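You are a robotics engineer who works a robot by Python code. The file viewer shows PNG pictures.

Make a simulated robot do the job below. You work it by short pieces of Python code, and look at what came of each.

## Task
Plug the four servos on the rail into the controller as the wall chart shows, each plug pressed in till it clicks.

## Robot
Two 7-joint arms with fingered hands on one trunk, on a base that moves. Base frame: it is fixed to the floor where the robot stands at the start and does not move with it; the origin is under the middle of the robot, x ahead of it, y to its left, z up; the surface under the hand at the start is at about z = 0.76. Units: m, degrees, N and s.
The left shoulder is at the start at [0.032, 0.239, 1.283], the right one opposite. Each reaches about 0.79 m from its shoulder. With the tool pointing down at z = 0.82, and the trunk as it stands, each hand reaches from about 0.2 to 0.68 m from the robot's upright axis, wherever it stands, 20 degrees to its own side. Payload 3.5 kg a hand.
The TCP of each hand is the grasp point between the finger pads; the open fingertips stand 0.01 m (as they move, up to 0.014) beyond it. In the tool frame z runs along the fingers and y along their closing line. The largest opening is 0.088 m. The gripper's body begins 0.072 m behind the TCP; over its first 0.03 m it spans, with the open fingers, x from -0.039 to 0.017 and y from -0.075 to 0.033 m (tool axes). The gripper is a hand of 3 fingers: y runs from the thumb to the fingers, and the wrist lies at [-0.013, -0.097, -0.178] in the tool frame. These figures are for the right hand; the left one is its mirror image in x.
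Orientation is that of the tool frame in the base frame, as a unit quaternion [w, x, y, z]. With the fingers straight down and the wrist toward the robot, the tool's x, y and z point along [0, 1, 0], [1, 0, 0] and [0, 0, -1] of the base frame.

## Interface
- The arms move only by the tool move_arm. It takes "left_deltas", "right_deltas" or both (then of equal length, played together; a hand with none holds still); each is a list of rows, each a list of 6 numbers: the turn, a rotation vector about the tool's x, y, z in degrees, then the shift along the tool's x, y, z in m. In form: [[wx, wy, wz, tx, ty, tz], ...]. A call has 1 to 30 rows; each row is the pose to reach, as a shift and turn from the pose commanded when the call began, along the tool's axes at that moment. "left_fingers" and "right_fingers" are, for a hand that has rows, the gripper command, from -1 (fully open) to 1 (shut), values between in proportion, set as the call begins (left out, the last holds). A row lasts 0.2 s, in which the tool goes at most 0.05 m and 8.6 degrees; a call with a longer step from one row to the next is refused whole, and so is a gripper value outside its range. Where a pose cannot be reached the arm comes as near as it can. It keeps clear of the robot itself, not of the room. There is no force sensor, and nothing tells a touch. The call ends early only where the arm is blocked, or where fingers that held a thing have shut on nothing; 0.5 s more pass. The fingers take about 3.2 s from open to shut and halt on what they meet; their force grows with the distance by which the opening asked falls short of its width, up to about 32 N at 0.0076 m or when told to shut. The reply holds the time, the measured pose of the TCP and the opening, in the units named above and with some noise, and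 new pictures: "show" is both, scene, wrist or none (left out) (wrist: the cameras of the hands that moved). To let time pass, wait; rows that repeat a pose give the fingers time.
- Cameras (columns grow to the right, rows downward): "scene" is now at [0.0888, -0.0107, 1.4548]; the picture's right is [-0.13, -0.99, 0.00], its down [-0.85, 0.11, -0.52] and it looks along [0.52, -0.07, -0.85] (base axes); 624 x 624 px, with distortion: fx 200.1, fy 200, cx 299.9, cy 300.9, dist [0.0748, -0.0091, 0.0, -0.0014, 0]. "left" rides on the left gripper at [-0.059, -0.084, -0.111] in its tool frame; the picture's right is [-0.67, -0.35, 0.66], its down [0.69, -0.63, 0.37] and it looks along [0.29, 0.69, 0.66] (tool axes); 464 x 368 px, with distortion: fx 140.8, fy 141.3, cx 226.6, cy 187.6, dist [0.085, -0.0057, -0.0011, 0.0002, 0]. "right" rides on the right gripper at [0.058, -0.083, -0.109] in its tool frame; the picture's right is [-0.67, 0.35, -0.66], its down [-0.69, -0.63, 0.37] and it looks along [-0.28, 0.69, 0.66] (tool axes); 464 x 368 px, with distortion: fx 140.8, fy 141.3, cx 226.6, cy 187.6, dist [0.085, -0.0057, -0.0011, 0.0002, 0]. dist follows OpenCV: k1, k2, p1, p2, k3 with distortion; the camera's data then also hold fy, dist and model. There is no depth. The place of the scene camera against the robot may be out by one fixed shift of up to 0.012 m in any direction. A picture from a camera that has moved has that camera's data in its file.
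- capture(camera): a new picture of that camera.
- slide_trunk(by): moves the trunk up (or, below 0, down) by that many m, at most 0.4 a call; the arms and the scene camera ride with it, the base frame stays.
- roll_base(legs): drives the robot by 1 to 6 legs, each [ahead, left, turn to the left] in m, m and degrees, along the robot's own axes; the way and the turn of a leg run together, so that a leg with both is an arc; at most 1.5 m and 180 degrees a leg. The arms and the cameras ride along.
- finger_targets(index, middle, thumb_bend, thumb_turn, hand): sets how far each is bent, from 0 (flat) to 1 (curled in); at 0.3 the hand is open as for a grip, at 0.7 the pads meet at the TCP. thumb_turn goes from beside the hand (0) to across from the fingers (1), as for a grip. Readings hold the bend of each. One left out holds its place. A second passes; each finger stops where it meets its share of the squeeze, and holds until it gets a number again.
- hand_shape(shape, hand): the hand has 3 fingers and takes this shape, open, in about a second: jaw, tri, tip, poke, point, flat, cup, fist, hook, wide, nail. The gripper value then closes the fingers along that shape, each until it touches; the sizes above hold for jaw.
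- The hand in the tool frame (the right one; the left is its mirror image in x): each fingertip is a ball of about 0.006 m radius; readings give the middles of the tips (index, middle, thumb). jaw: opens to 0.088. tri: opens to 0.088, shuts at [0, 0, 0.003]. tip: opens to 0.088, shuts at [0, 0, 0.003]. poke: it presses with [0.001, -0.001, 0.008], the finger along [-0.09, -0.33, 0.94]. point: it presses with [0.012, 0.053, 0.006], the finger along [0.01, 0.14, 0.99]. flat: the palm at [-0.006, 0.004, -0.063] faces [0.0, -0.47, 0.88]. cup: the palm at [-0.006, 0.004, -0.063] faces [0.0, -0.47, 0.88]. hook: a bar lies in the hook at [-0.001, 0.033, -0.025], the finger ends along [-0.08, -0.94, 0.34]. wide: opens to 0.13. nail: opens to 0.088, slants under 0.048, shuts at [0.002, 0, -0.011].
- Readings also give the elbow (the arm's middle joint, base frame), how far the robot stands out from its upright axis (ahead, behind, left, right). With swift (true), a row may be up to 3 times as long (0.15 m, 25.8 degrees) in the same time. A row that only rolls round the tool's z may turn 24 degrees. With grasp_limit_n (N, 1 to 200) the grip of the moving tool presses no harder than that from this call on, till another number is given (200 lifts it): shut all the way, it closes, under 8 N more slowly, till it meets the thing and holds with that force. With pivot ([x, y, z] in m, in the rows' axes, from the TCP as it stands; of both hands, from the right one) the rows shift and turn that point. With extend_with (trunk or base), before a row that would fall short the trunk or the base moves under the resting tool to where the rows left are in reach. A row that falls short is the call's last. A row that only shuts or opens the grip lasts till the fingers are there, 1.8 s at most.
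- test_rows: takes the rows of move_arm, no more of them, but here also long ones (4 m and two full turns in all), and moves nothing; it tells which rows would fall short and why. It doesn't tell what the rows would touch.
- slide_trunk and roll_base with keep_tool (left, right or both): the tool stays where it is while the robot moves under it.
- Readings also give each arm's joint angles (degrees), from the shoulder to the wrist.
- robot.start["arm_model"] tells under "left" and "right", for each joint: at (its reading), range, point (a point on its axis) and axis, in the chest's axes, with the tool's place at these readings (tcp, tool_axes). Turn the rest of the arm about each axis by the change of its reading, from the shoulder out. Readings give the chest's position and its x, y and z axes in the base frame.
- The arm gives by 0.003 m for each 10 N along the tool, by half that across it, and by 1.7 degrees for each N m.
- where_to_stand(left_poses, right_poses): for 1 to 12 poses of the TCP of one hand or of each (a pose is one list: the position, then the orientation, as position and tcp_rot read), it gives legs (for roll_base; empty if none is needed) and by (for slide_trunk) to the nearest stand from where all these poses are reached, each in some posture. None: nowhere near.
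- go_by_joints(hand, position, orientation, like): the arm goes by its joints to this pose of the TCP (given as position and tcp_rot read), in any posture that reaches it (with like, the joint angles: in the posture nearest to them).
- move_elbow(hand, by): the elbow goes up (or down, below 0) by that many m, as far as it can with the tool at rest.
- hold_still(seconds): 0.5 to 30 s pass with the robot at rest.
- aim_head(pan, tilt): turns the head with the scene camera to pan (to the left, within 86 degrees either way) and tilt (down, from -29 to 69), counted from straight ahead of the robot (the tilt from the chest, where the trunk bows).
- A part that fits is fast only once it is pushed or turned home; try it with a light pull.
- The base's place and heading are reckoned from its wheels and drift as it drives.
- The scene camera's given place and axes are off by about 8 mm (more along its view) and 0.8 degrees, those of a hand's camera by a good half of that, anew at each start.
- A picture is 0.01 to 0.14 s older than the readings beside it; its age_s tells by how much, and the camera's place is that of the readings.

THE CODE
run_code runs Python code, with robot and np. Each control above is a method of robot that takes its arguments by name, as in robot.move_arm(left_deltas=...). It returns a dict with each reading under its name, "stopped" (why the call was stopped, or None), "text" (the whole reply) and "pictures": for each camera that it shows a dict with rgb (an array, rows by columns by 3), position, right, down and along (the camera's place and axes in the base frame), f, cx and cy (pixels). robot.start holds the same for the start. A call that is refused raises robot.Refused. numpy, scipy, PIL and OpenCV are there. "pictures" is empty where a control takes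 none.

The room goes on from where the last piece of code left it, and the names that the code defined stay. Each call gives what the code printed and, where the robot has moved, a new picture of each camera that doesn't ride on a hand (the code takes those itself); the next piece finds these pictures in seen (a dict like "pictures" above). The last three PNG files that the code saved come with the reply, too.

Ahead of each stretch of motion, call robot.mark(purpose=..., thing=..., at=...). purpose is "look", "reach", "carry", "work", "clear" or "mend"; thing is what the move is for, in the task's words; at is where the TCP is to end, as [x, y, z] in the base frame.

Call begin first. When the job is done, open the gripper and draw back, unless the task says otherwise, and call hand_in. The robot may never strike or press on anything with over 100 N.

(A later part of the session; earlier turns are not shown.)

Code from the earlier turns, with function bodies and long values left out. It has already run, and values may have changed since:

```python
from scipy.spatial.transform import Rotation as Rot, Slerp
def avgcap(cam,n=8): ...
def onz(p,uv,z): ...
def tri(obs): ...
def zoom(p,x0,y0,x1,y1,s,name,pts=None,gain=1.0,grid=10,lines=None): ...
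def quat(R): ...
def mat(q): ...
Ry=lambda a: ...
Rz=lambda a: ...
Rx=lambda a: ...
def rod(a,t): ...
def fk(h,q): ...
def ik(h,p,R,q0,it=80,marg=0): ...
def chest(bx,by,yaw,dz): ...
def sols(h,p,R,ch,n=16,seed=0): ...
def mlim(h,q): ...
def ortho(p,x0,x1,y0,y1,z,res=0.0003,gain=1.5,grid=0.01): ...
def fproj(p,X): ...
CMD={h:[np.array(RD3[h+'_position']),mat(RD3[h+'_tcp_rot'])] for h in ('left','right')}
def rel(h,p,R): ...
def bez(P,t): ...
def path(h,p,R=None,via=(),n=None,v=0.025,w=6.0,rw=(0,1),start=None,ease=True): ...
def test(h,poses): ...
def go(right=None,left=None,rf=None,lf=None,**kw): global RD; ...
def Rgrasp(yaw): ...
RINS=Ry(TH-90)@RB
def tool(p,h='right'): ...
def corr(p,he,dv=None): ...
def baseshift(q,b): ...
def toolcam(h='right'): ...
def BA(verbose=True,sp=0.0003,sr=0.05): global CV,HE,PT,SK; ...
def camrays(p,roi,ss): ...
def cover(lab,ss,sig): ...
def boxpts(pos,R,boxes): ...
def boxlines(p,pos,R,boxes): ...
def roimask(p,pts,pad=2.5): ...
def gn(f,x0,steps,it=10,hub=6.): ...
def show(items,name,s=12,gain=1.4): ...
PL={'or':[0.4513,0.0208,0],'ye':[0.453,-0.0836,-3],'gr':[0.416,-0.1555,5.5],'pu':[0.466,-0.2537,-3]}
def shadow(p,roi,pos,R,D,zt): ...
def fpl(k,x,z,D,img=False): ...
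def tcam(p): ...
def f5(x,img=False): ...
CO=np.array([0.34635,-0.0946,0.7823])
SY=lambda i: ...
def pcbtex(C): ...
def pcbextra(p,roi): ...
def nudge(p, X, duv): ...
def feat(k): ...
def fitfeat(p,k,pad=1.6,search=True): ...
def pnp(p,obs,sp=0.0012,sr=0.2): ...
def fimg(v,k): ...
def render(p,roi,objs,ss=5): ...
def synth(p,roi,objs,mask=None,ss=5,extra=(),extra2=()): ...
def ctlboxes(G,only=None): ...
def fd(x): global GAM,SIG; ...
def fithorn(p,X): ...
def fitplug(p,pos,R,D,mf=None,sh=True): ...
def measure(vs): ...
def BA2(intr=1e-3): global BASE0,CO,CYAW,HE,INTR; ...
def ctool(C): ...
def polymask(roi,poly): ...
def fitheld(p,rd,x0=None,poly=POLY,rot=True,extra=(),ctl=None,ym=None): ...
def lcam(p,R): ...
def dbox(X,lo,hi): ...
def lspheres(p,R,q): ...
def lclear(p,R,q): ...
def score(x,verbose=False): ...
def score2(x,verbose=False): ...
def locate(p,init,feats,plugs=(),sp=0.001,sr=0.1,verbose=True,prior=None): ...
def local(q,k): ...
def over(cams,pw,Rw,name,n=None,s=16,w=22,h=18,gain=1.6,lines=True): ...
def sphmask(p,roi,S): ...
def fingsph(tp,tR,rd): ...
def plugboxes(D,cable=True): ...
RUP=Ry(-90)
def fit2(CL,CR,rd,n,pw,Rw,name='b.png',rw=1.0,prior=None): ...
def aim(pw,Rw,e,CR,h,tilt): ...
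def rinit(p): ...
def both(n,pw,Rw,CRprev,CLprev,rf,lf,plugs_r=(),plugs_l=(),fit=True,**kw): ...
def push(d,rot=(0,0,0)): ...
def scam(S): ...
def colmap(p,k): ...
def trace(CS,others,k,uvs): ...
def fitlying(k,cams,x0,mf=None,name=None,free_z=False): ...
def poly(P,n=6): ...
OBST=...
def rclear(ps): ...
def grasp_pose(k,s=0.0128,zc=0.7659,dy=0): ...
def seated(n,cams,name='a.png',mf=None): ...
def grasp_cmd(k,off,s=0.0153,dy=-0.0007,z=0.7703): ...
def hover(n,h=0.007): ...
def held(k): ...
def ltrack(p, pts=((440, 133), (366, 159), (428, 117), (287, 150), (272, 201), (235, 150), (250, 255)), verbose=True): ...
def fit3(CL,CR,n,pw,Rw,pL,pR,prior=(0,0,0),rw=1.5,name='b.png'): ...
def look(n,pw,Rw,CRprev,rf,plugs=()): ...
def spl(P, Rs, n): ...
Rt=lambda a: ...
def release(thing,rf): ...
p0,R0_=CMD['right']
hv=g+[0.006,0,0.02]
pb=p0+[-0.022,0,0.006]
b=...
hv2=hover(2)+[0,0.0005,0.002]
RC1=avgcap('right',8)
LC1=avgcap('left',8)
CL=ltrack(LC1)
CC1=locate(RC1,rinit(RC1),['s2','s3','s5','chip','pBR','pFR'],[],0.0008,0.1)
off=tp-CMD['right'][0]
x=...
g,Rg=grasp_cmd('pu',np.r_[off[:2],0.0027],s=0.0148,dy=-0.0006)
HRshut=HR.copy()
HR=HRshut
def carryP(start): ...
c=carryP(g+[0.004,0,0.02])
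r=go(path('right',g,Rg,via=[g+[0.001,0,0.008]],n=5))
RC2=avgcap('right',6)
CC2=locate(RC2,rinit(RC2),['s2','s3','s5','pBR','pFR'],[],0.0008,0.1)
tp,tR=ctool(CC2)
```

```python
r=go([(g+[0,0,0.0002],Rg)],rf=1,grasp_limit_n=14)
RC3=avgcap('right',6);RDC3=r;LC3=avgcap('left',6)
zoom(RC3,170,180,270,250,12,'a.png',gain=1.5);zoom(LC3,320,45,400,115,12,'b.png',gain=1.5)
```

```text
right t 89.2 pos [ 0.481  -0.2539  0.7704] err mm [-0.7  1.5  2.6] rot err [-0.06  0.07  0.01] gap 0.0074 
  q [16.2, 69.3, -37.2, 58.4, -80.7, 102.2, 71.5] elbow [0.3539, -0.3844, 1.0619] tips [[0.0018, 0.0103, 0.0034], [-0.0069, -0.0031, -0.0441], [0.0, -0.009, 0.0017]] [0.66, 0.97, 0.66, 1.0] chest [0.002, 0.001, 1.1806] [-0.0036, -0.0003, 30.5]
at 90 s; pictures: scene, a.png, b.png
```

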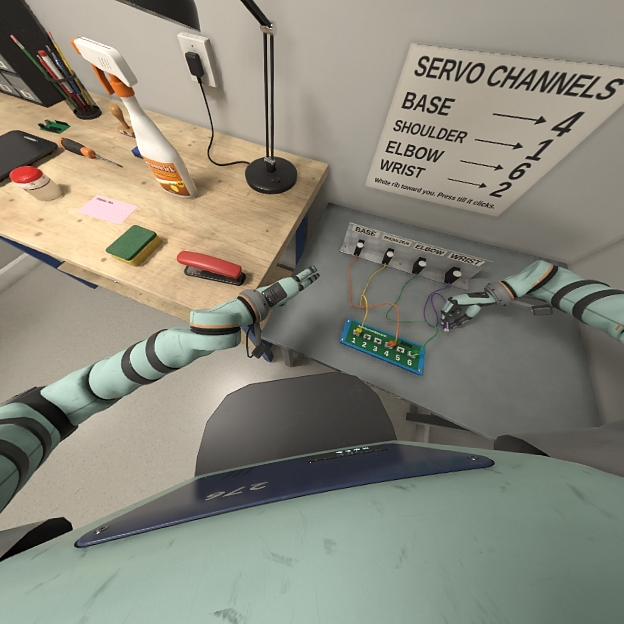

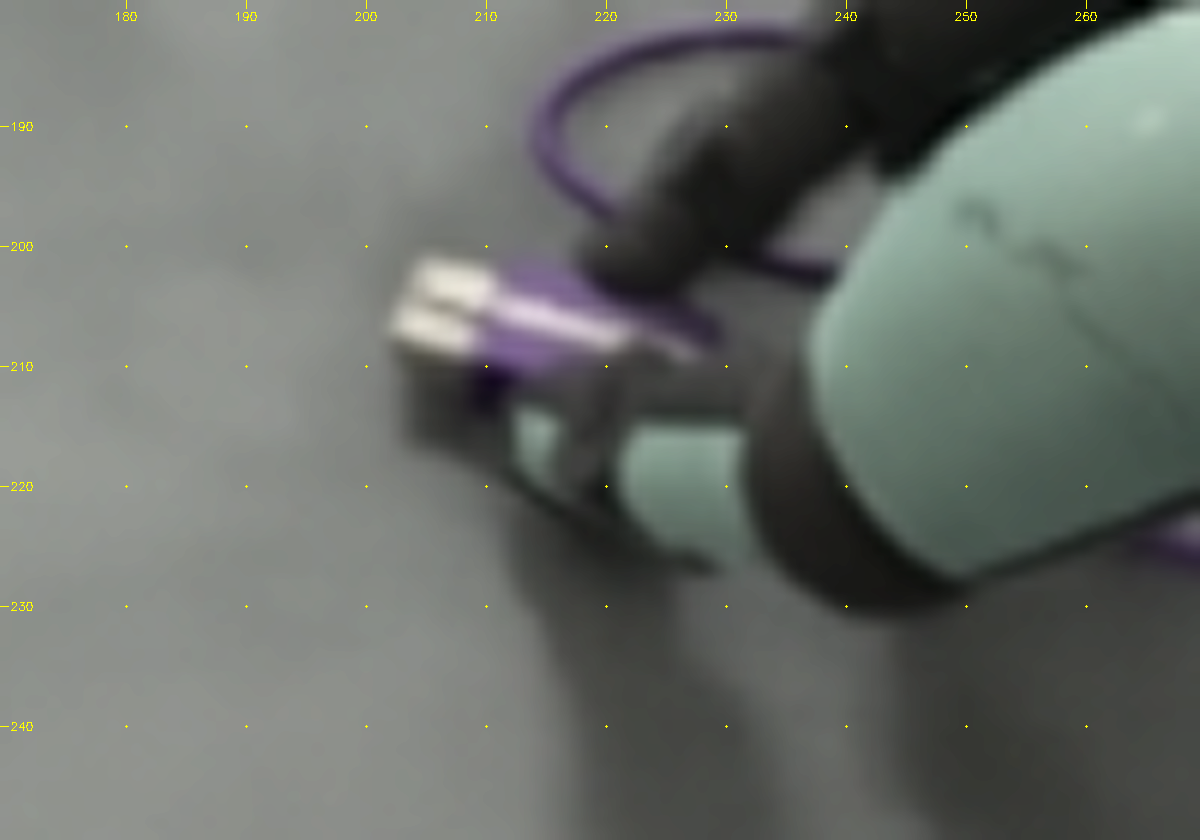

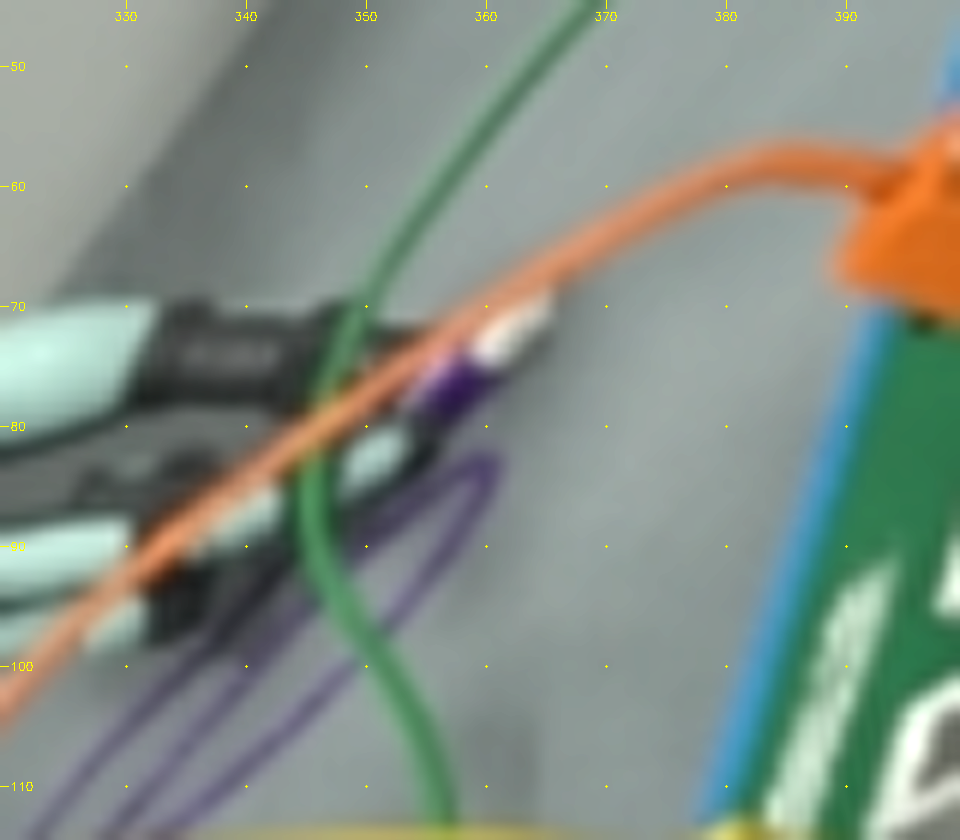

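```python
robot.mark(purpose='carry',thing='WRIST servo plug',at=hv2.tolist())
r=go(path('right',g+[0.004,0,0.02],Rg,via=[g+[0,0,0.01]],v=0.008))
RC4=avgcap('right',6);RDC4=r
zoom(RC4,170,180,270,250,12,'a.png',gain=1.5)
x,(pp,Rp),im=fitheld(RC4,RD,poly=[(199,207),(204,198.5),(215,199),(217.3,203.5),(221,206),(227,207.5),(226,209),(219,208.5),(212,210.5),(208,213),(199,211)],ym=0.0,x0=[-0.013,-0.003,0,0,0]);print((pp-Rp[:,0]*.008)*1e3)
def carryP(start):return spl([start,[0.492,-0.22,0.825],[0.495,-0.15,0.85],[0.482,-0.085,0.861],[0.44,-0.064,0.859],[0.39,-0.066,0.833],hv2],[Rg,Rt(72),Rt(42),Rt(16),Rt(2),Rt(0),RINS],20)
c=carryP(CMD['right'][0]);rclear(c);print(test('right',c+[(hv2+[0,0,-0.022],RINS)]))
```

```text
right t 90.8 pos [ 0.4857 -0.2558  0.7888] err mm [-0.  -0.4  1.2] rot err [-0.06  0.07  0.01] gap 0.0065 
  q [15.6, 72.0, -36.2, 61.3, -79.7, 102.6, 73.1] elbow [0.3541, -0.3928, 1.0737] tips [[0.0001, 0.01, 0.0042], [-0.0079, -0.0017, -0.0493], [0.0023, -0.0114, 0.0037]] [0.65, 1.0, 0.68, 1.0] chest [0.0033, -0.0005, 1.1821] [-0.0036, -0.0002, 30.5]
held [-12.06  -3.37] [-6.2 -0.1 -7.4] res 3.74 sd [0.09 0.15] [1.  1.  0.6]
[14.7215  2.2107 18.9801]
max step 0.021 7.5
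table  [24, 39, 51, 61, 67, 72, 76, 79, 82, 85, 88, 90, 91, 87, 79, 68, 58, 50, 45, 42]
ctl    [99, 102, 106, 112, 116, 119, 121, 124, 127, 128, 122, 108, 92, 84, 73, 57, 45, 29, 21, 19]
plug   [140, 138, 137, 137, 138, 139, 141, 143, 132, 116, 101, 86, 71, 65, 65, 47, 31, 18, 10, 6]
gr     [49, 44, 45, 50, 54, 58, 63, 70, 80, 89, 81, 69, 61, 60, 63, 70, 73, 75, 82, 87]
ye     [203, 194, 185, 175, 163, 149, 135, 120, 105, 89, 73, 53, 32, 15, 6, 0, -1, 7, 7, 11]
or     [134, 121, 109, 99, 88, 77, 67, 59, 55, 50, 46, 36, 22, 12, 8, 6, 11, 20, 29, 34]
rail   [54, 77, 94, 106, 111, 115, 119, 121, 121, 123, 129, 141, 159, 177, 194, 210, 227, 245, 259, 267]
left   [361, 343, 327, 310, 294, 278, 261, 244, 227, 210, 191, 173, 156, 147, 148, 154, 159, 161, 163, 164]
sh     [522, 496, 469, 443, 417, 392, 369, 347, 327, 309, 290, 271, 254, 245, 242, 244, 246, 249, 251, 253]
every row is in reach
right fingertips at the last pose, as now bent (base frame): [[0.345, -0.041, 0.79], [0.307, -0.053, 0.828], [0.343, -0.062, 0.789]]
at 91 s; pictures: scene, a.png
```

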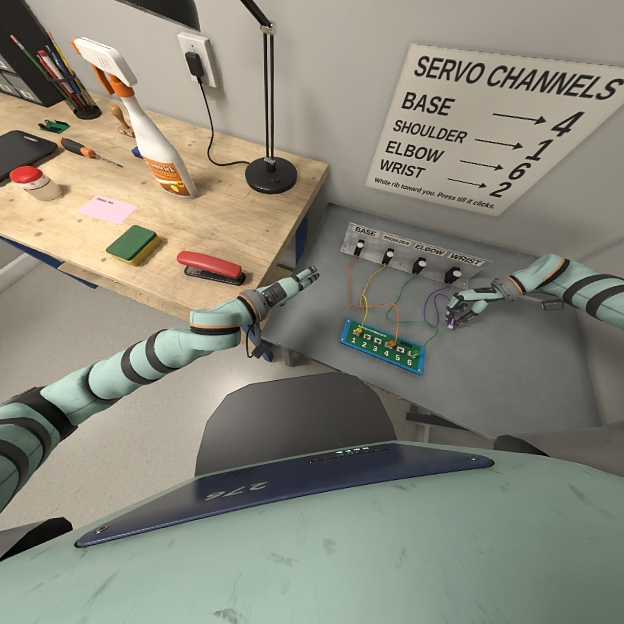

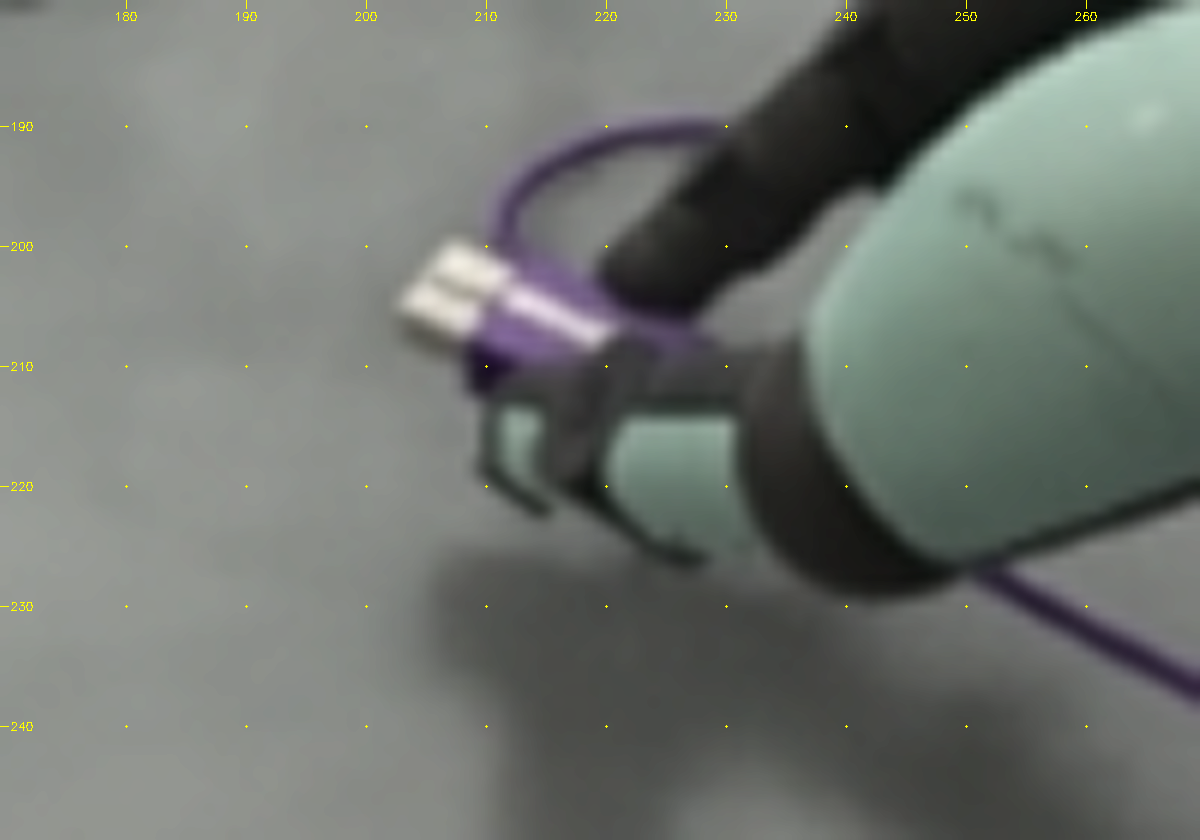

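```python
dR=Rot.from_rotvec(np.radians([-4,0,4])).as_matrix();RI2=dR@RINS
tipT=np.array([0.0152,0.001,0.0178])
hv2=CO+[0,SY(2),0.0075]-RI2@tipT-np.array([-0.0018,0.0005,0.0015]);print(hv2)
c=spl([CMD['right'][0],[0.492,-0.22,0.825],[0.495,-0.15,0.85],[0.482,-0.085,0.861],[0.44,-0.064,0.859],[0.39,-0.066,0.833],hv2],[Rg,Rt(72),Rt(42),Rt(16),Rz(2)@Rt(2),RI2,RI2],21)
rclear(c+[(hv2+[0,0,-0.017],RI2)]);t=test('right',c+[(hv2+[0,0,-0.022],RI2)]);print(t)
if t.startswith('every'):
    robot.mark(purpose='carry',thing='WRIST servo plug',at=hv2.tolist())
    r=go(c)
    RC5=avgcap('right',8);LC5=avgcap('left',8);CL=ltrack(LC5)
    zoom(RC5,100,130,290,340,5,'a.png',gain=1.5);zoom(LC5,290,20,464,180,7,'b.png',gain=1.4)
```

```text
[ 0.3429 -0.0502  0.8131]
max step 0.021 6.8
table  [24, 38, 50, 59, 66, 71, 75, 78, 81, 84, 87, 89, 91, 90, 86, 76, 66, 57, 49, 44, 42, 25]
ctl    [99, 102, 106, 111, 115, 118, 120, 123, 126, 128, 127, 116, 102, 88, 83, 69, 54, 43, 28, 20, 18, 1]
plug   [141, 138, 137, 137, 137, 139, 140, 142, 138, 124, 109, 95, 80, 66, 63, 59, 41, 29, 16, 9, 5, 3]
gr     [49, 44, 45, 49, 53, 57, 61, 67, 76, 85, 88, 76, 65, 58, 59, 62, 68, 73, 76, 82, 87, 84]
ye     [203, 195, 186, 176, 165, 153, 140, 126, 111, 97, 82, 65, 45, 27, 13, 5, 0, 0, 7, 7, 11, 6]
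or     [134, 122, 111, 101, 90, 80, 70, 62, 56, 52, 48, 44, 31, 18, 11, 7, 6, 11, 21, 29, 34, 32]
rail   [53, 75, 92, 104, 110, 114, 118, 121, 121, 122, 125, 133, 147, 164, 182, 197, 212, 229, 245, 259, 266, 266]
left   [361, 345, 329, 313, 298, 282, 267, 251, 235, 218, 201, 184, 166, 153, 147, 150, 156, 161, 164, 166, 167, 177]
sh     [523, 498, 473, 448, 423, 399, 376, 355, 336, 318, 300, 282, 265, 252, 245, 242, 241, 243, 244, 246, 248, 264]
every row is in reach
right fingertips at the last pose, as now bent (base frame): [[0.344, -0.041, 0.789], [0.308, -0.053, 0.828], [0.344, -0.062, 0.79]]
right t 97.0 pos [ 0.3416 -0.0509  0.8149] err mm [-1.3 -0.7  1.8] rot err [-0.01 -0.05  0.04] gap 0.0055 
  q [45.8, 63.5, -117.5, 141.7, -14.3, -101.0, 73.1] elbow [0.41, -0.3132, 1.0657] tips [[0.0001, 0.01, 0.0042], [-0.0079, -0.0017, -0.0493], [0.0006, -0.0106, 0.0024]] [0.65, 1.0, 0.67, 1.0] chest [0.0025, 0.0017, 1.1837] [-0.0036, -0.0002, 30.5]
(440, 133) [-0.62  0.29] 2.8; (366, 159) [-0.13  0.11] 1.6; (287, 150) [ 0.28 -0.47] 37.8; (272, 201) [0.14 0.02] 2.3; -> [-0.77  0.14  0.19] [ 0.01 -0.06  0.01]
at 97 s; pictures: scene, a.png, b.png
```

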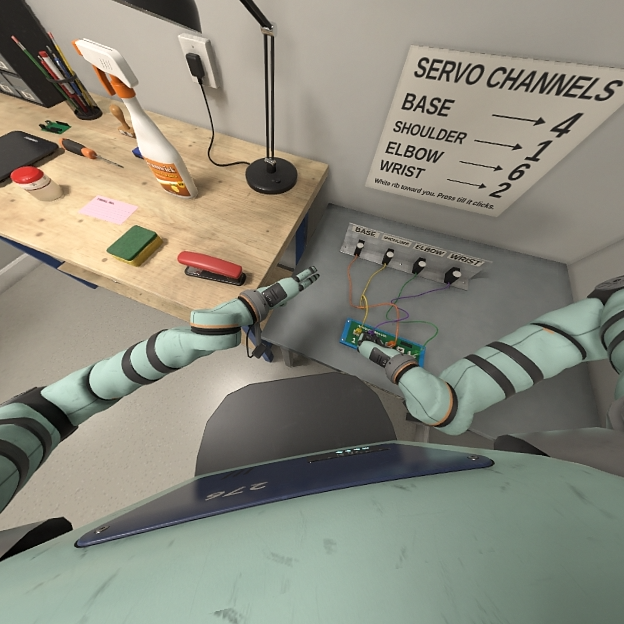

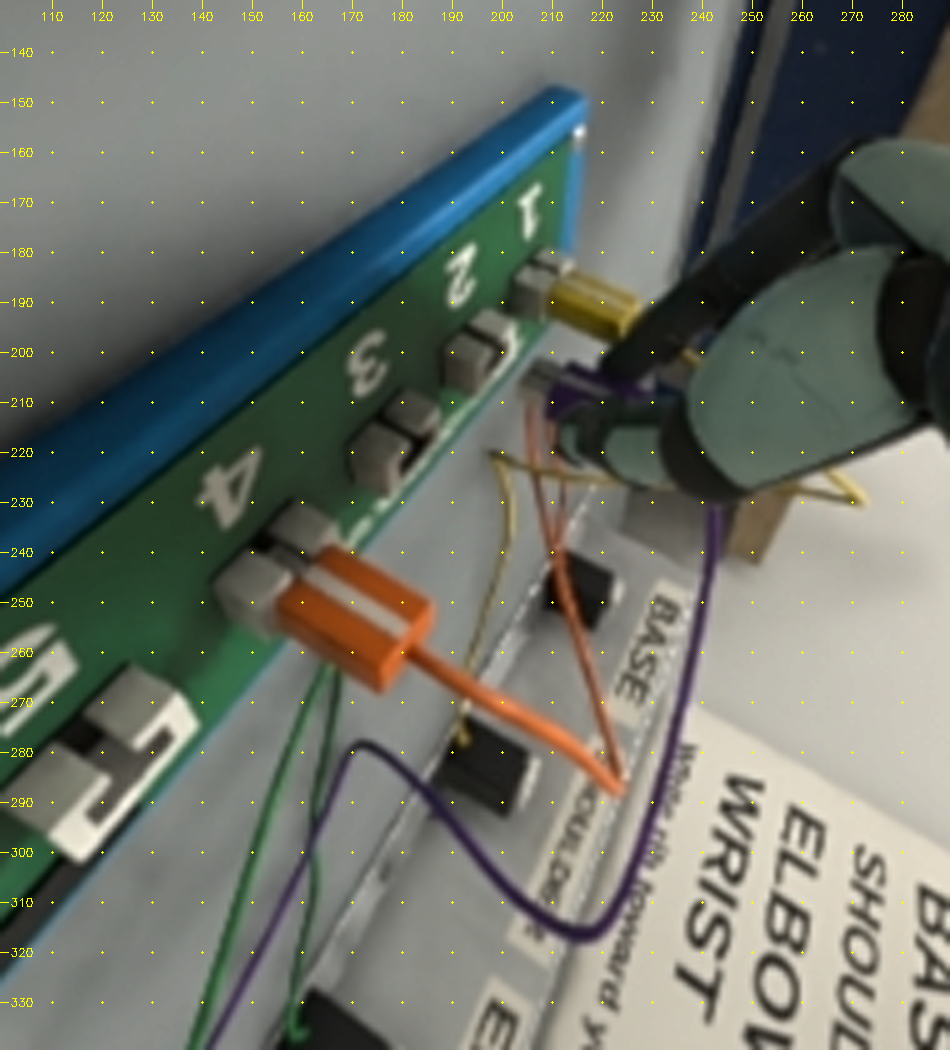

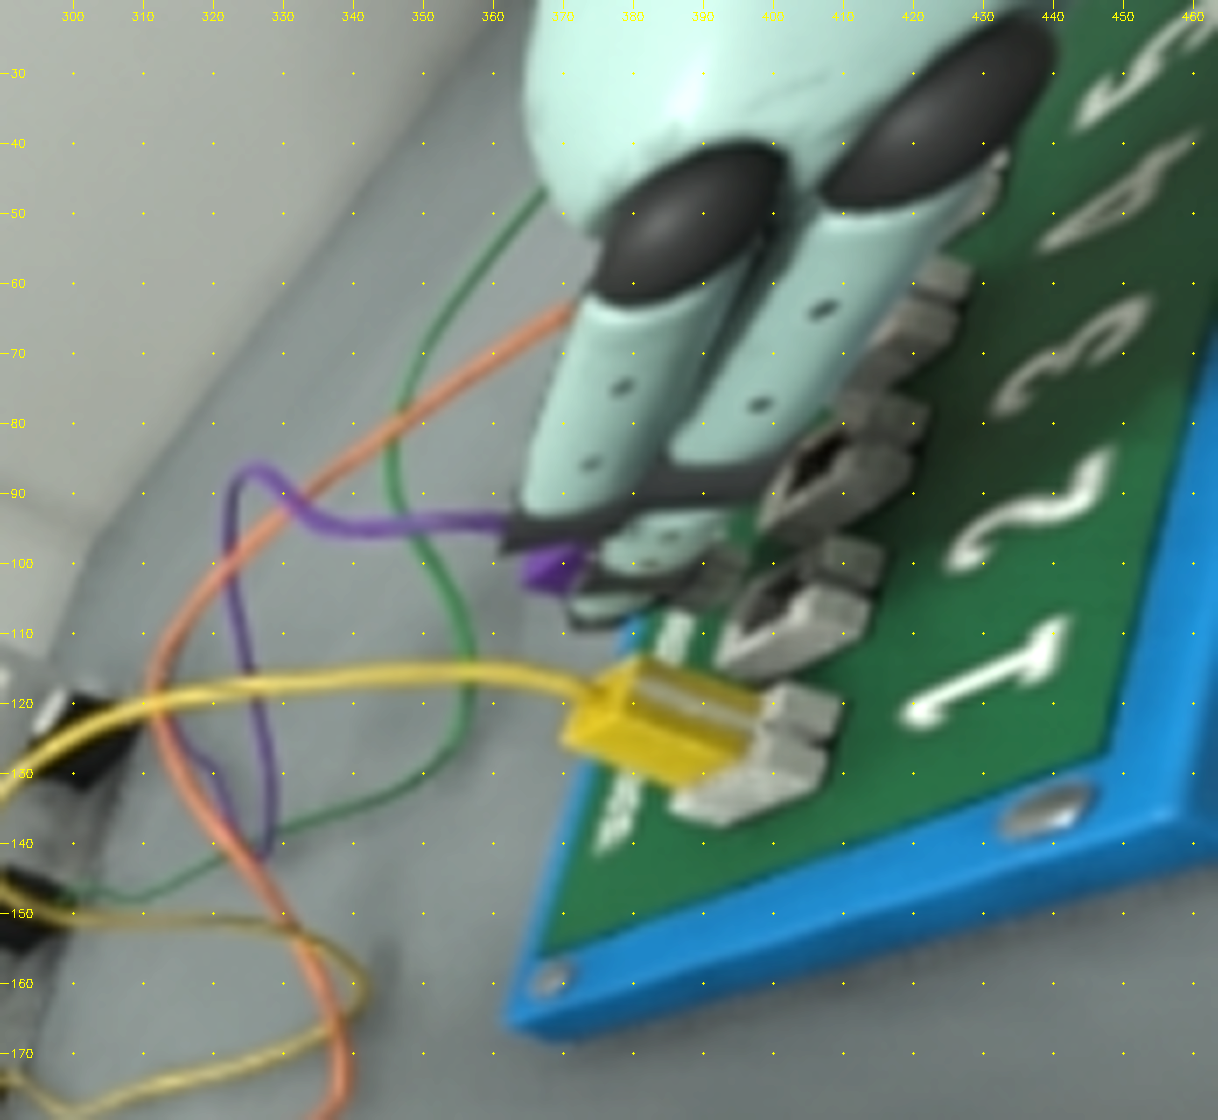

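```python
RF=['s2','s3','s5'];CR=locate(RC5,rinit(RC5),RF,[],0.001,0.12)
x,(pp,Rp),im=fitheld(RC5,RD,poly=[(202,207),(205,199.5),(210,199),(215,200),(218,203.5),(221,206),(227,207.5),(226,209),(219,208.5),(212,210.5),(207,209),(202,210)],ym=-0.0003,x0=[-0.0125,-0.003,0,0,0])
tp,tR=ctool(CR);pw=tp+tR@pp;Rw=tR@Rp;print('tip-hole',(pw-Rw[:,0]*.008-CO-[0,SY(2),0])*1e3,np.degrees(Rot.from_matrix(Rw@RUP.T).as_rotvec()),(tp-CMD['right'][0])*1e3)
over([CL,local(CR,'s2')],pw,Rw,'a.png',w=26,gain=2)
```

```text
cam [ 0.2191 -0.151   0.8459] d [-0.88  1.11  0.63] [ 0.16 -0.01 -0.  ] {'s2': (0.01, 0.01), 's3': (0.02, 0.01), 's5': (-0.02, -0.01)}
held [-12.28  -2.57] [-4.9 -1.5 -2.6] res 0.98 sd [0.05 0.05] [0.6 0.4 0.3]
tip-hole [ 0.2357 -0.3623  8.7031] [-1.169  -1.5845 -0.7971] [-2.4532  0.5953  2.2265]
at 97 s; pictures: a.png
```

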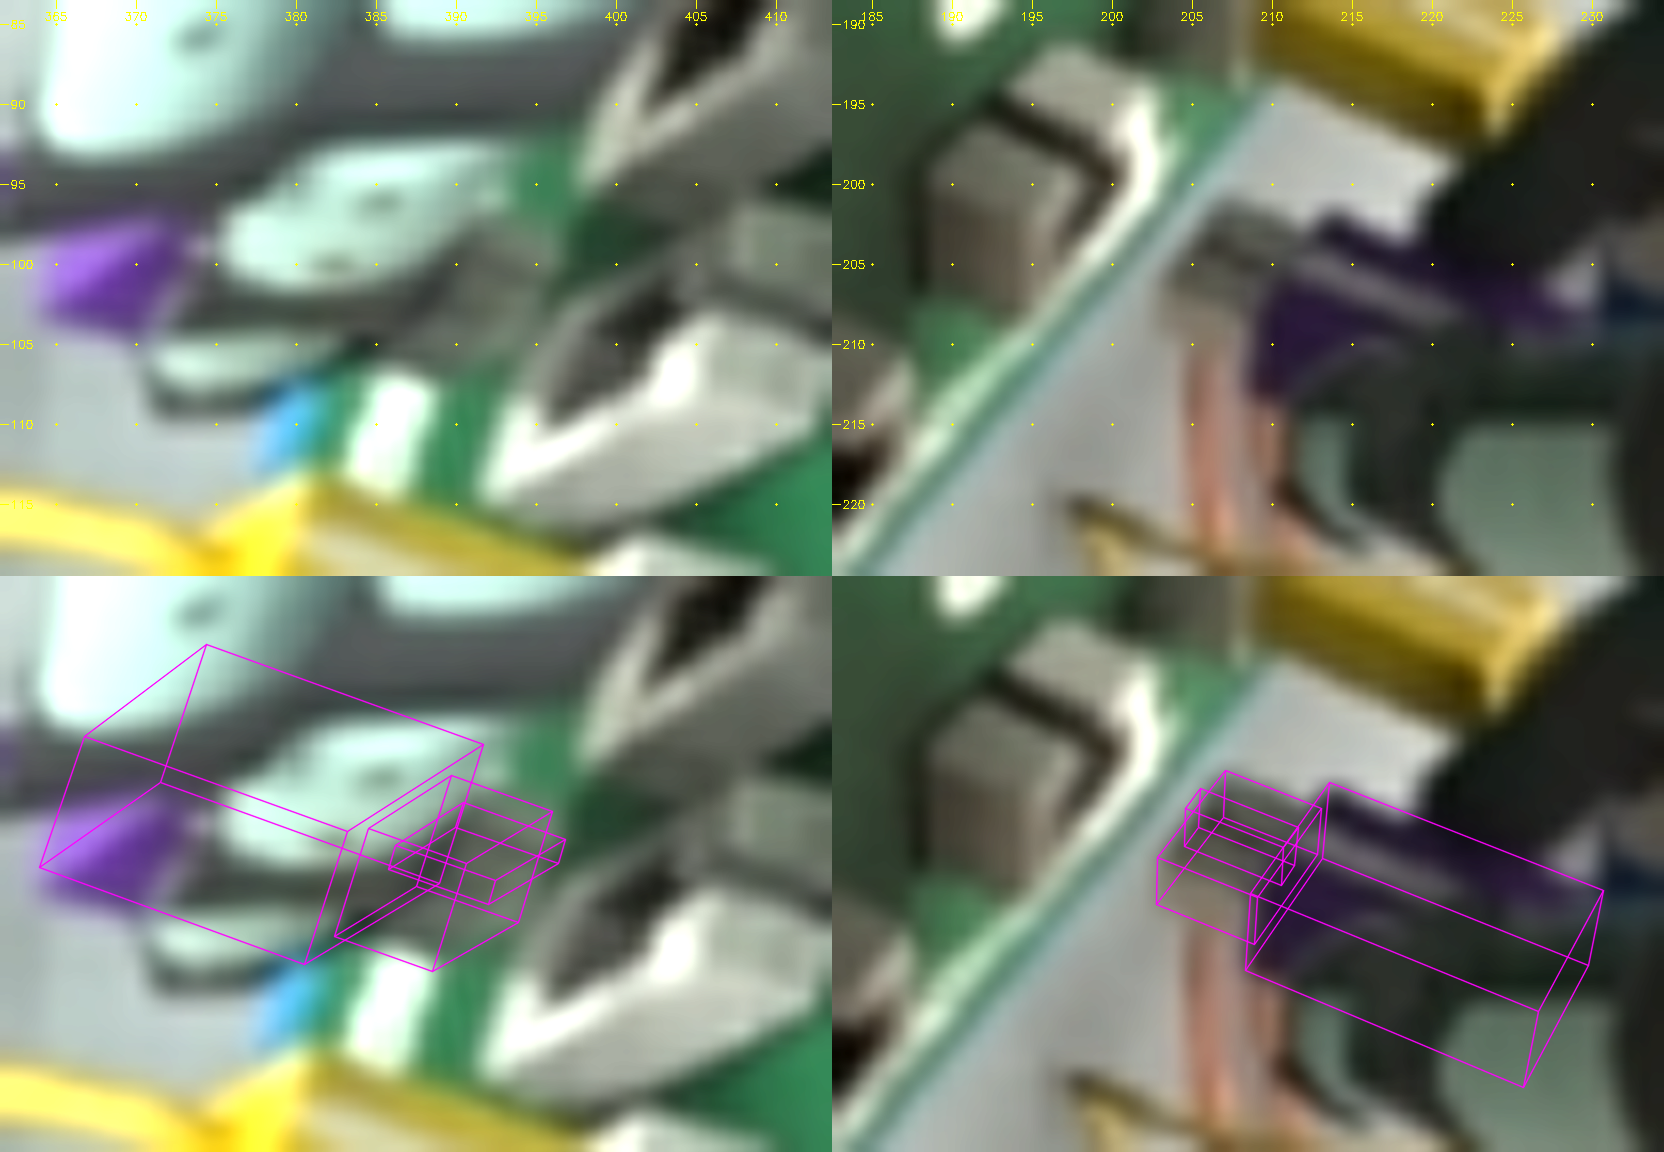

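```python
print(CMD['right'], pw, Rw)
print(pw-Rw[:,0]*.008-CO-[0,SY(2),0])
```

```text
[array([ 0.3429, -0.0502,  0.8131]), array([[-0.6122, -0.0697,  0.7876],
       [-0.0978,  0.9951,  0.012 ],
       [-0.7846, -0.0697, -0.6161]])] [ 0.3457 -0.0502  0.8008] [[-0.0275  0.0142 -0.9995]
 [ 0.0206  0.9997  0.0136]
 [ 0.9994 -0.0202 -0.0278]]
[ 0.0002 -0.0004  0.0087]
at 97 s; pictures: none, as the robot has not moved
```

```python
pw0,Rw0=pw.copy(),Rw.copy()
pLp=[[(390,99),(397,98),(395,105),(391,109),(384,108),(386,104)],[(362,99),(371,98),(369,106),(362,105)]]
pR=[[(202,207),(205,199.5),(210,199),(215,200),(218,203.5),(221,206),(227,207.5),(226,209),(219,208.5),(212,210.5),(207,209),(202,210)]]
pw2,Rw2,e2=fit3(CL,CR,2,pw,Rw,pLp,pR,prior=(-1.0,-0.8,-0.8))
```

```text
nose tip - hole mm [-0.04 -0.71  8.44] tilt [-3.7  1.  -0.7] res 0.89 sd [0.03 0.03 0.03] [0.1 0.1 0.4] | tip in tool [14.74  0.05 18.14] tool-cmd [-2.45  0.6   2.23]
at 97 s; pictures: b.png, a.png
```

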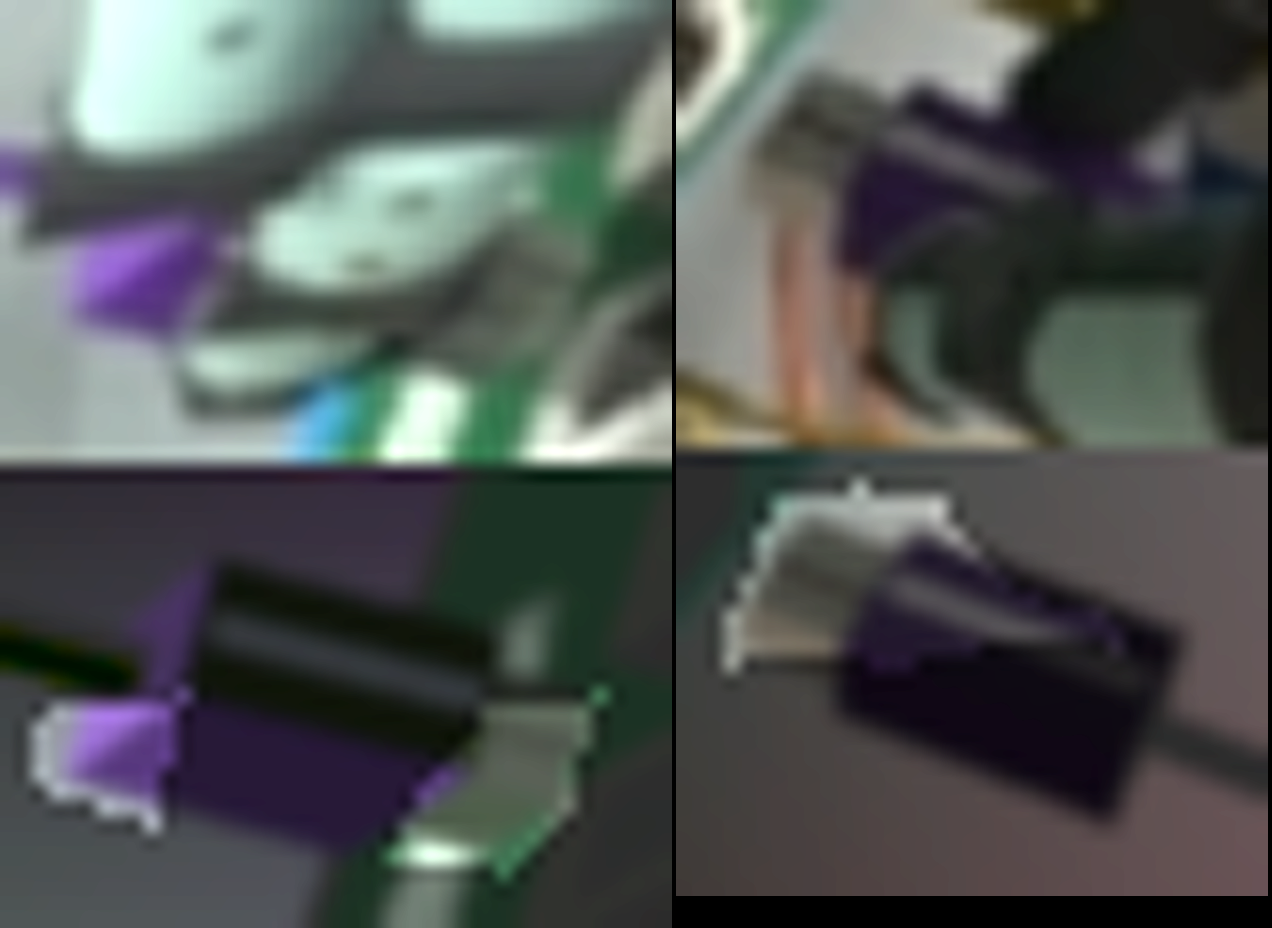

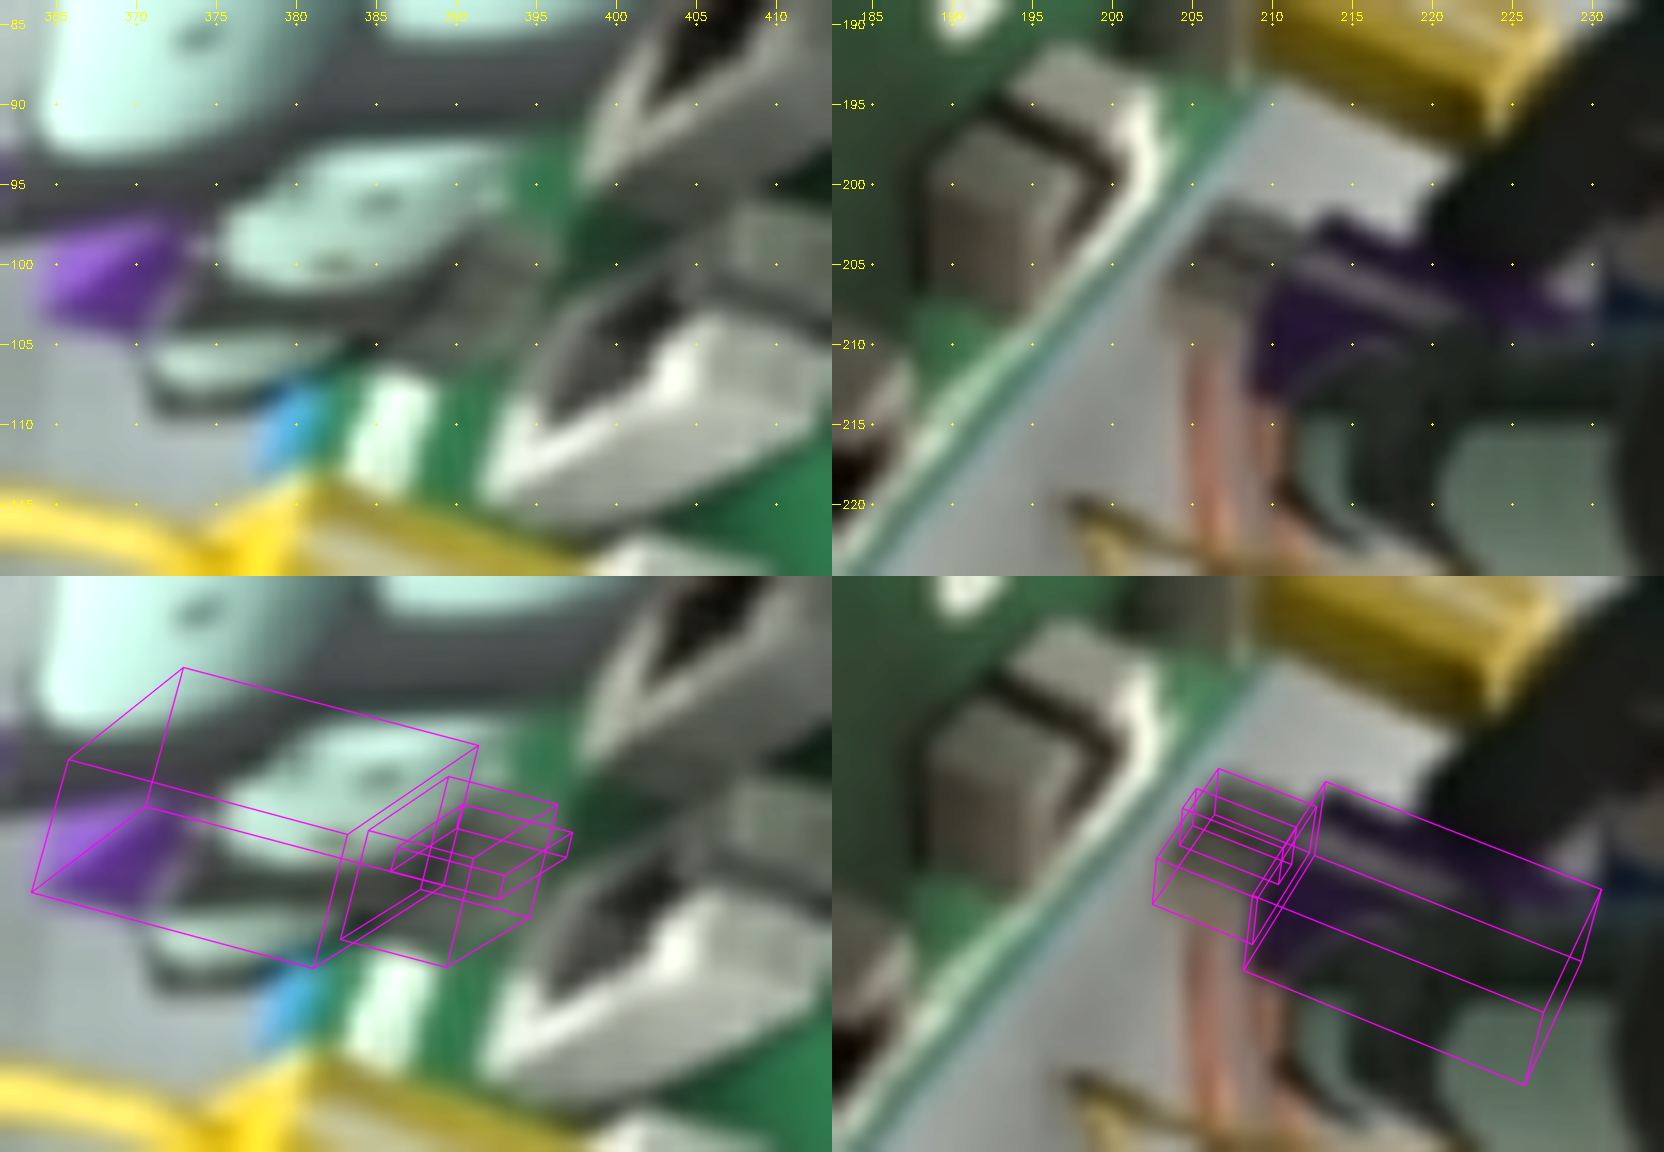

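```python
tilt=np.array([-2.3,0.3,-0.7]);e=np.array([0.05,-0.58,8.5])*1e-3
Rw=Rot.from_rotvec(np.radians(tilt)).as_matrix()@RUP;pw=CO+[0,SY(2),0]+e+Rw[:,0]*0.008
p_,R_=aim(pw,Rw,e,CR,0.002,tilt)
a=path('right',p_,R_,n=2,ease=False);b=path('right',p_+[0,0,-0.006],R_,n=3,start=a[-1],ease=False)
t=test('right',a+b+[(p_+[0.0015,-0.001,-0.017],Rot.from_rotvec(np.radians([1.7,0,0])).as_matrix()@R_)]);print(t)
```

```text
every row is in reach
right fingertips at the last pose, as now bent (base frame): [[0.346, -0.042, 0.788], [0.309, -0.057, 0.826], [0.346, -0.063, 0.788]]
at 97 s; pictures: scene
```

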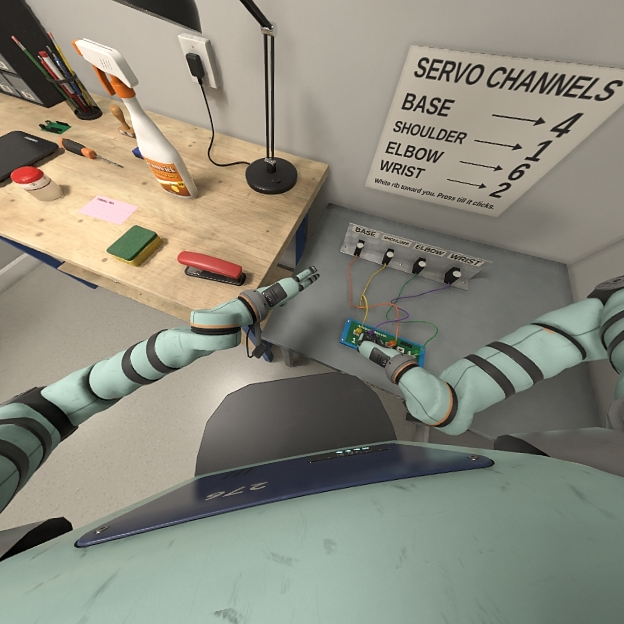

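```python
robot.mark(purpose='work',thing='WRIST servo plug',at=(p_+[0,0,-0.012]).tolist())
go(a+b)
RF=['s3','s5'];CL,CR,pw,Rw,e=look(2,pw,Rw,CR,RF)
```

```text
right t 98.5 pos [ 0.3407 -0.0507  0.8036] err mm [-2.  -0.1  3. ] rot err [-0.04  0.05  0.2 ] gap 0.0055 
  q [45.0, 63.1, -118.7, 138.5, -19.4, -98.5, 75.6] elbow [0.4095, -0.3128, 1.0624] tips [[0.0001, 0.01, 0.0042], [-0.0079, -0.0017, -0.0493], [0.0006, -0.0106, 0.0024]] [0.65, 1.0, 0.67, 1.0] chest [0.002, 0.0019, 1.1838] [-0.0036, -0.0002, 30.5]
cam [ 0.2196 -0.154   0.8303] d [-0.59  0.31  0.33] [ 0.16 -0.01 -0.01] {'s3': (0.03, 0.01), 's5': (-0.02, -0.01)}
if rigid [-0.76  0.1  -3.05] [-0.1  0.3  0.1] tool-cmd [-3.1   0.72  3.21]
at 98 s; pictures: scene, a.png
```

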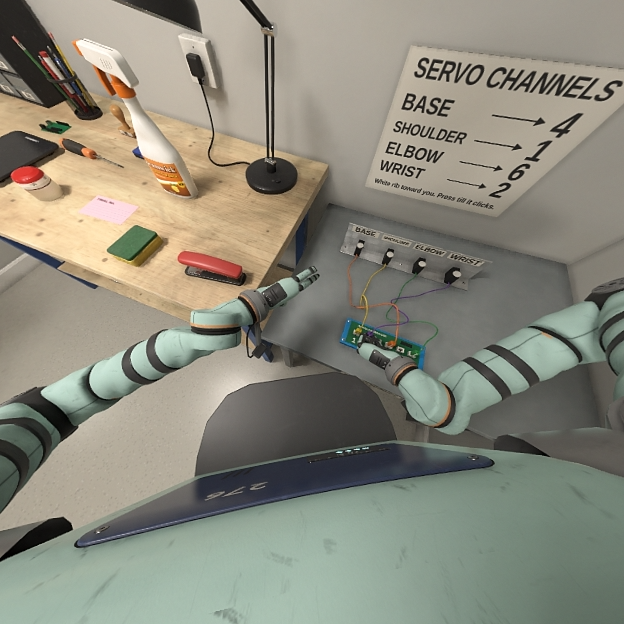

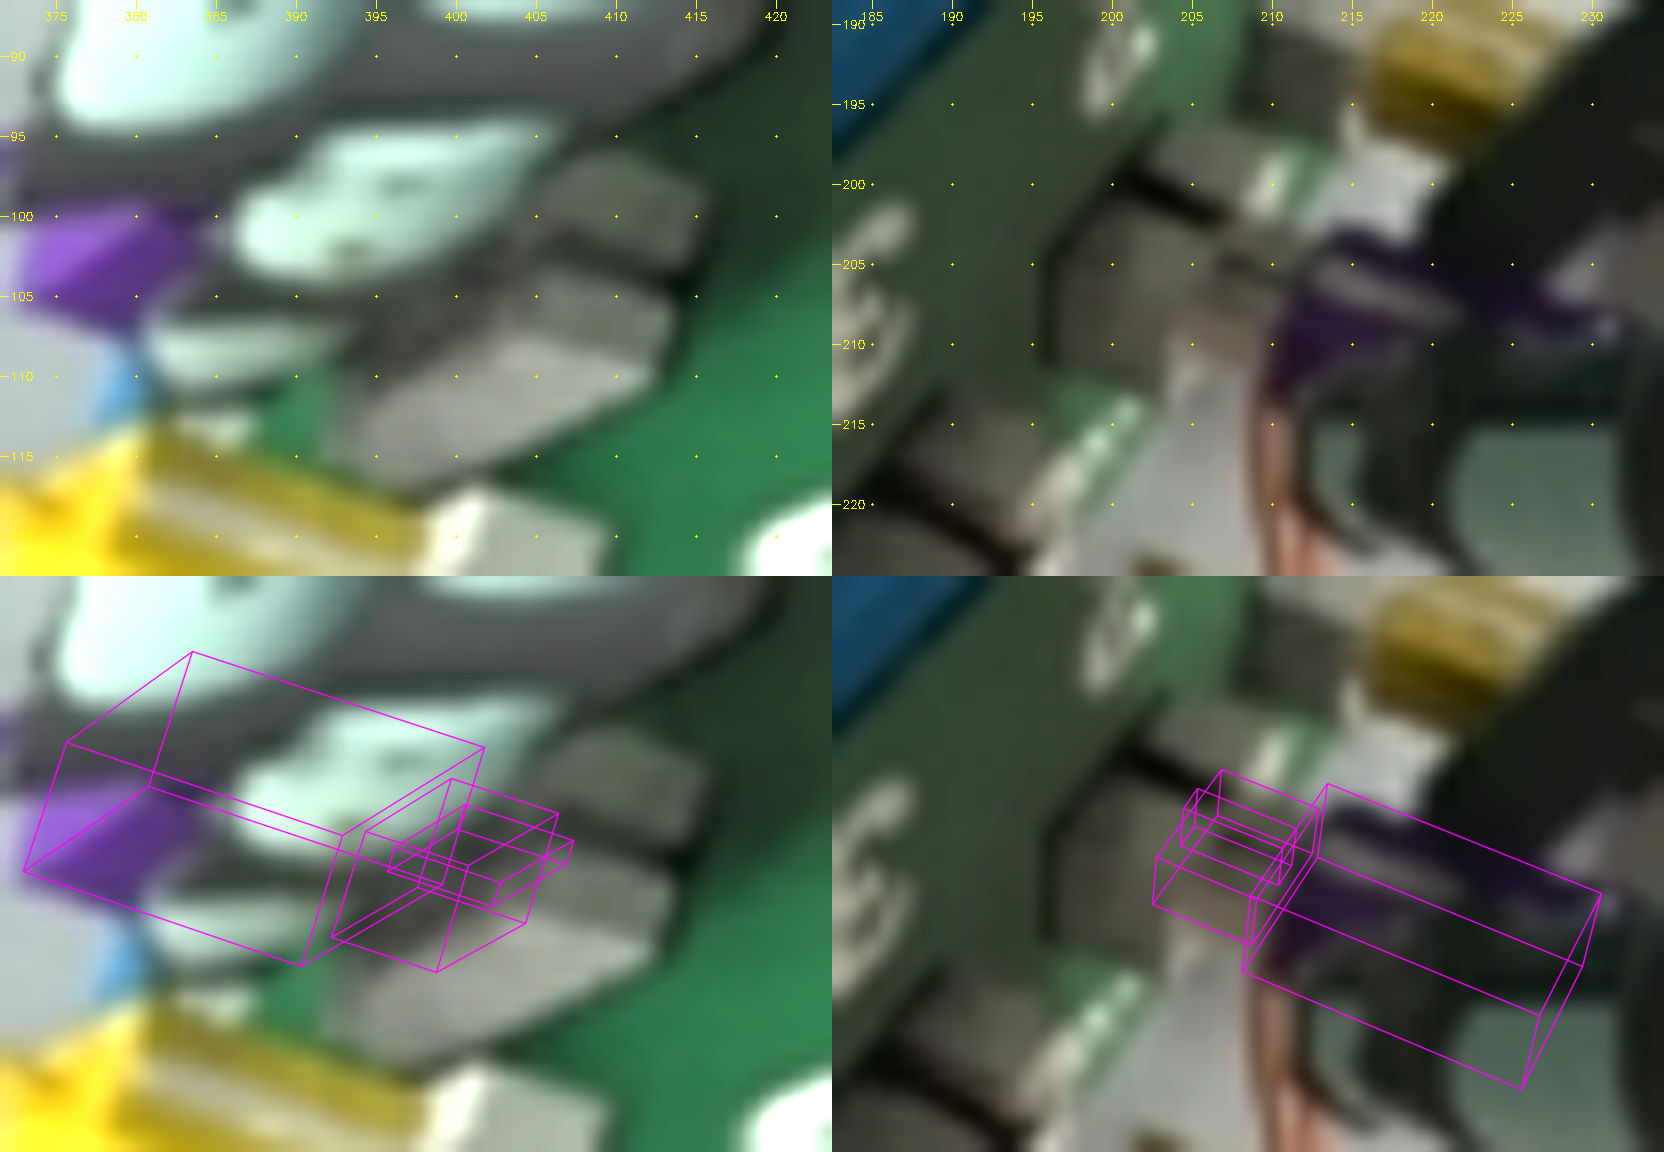

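```python
pLp=[[(371,101),(381,100),(379,108),(371,107)]]
pR=[[(207,212),(210,205),(212,201),(217,201),(218,203.5),(221,206),(227,207.5),(226,209),(219,208.5),(212,211.5),(210,213.5)]]
pw2,Rw2,e2=fit3(CL,CR,2,pw+[0.0005,0,0.001],Rw,pLp,pR,prior=(0,0,0),rw=4)
```

```text
nose tip - hole mm [-0.34 -0.54 -2.11] tilt [-3.5 -0.1  0.7] res 0.67 sd [0.07 0.07 0.03] [0.2 0.2 0.3] | tip in tool [13.68 -0.53 17.9 ] tool-cmd [-3.1   0.72  3.21]
at 98 s; pictures: b.png, a.png
```

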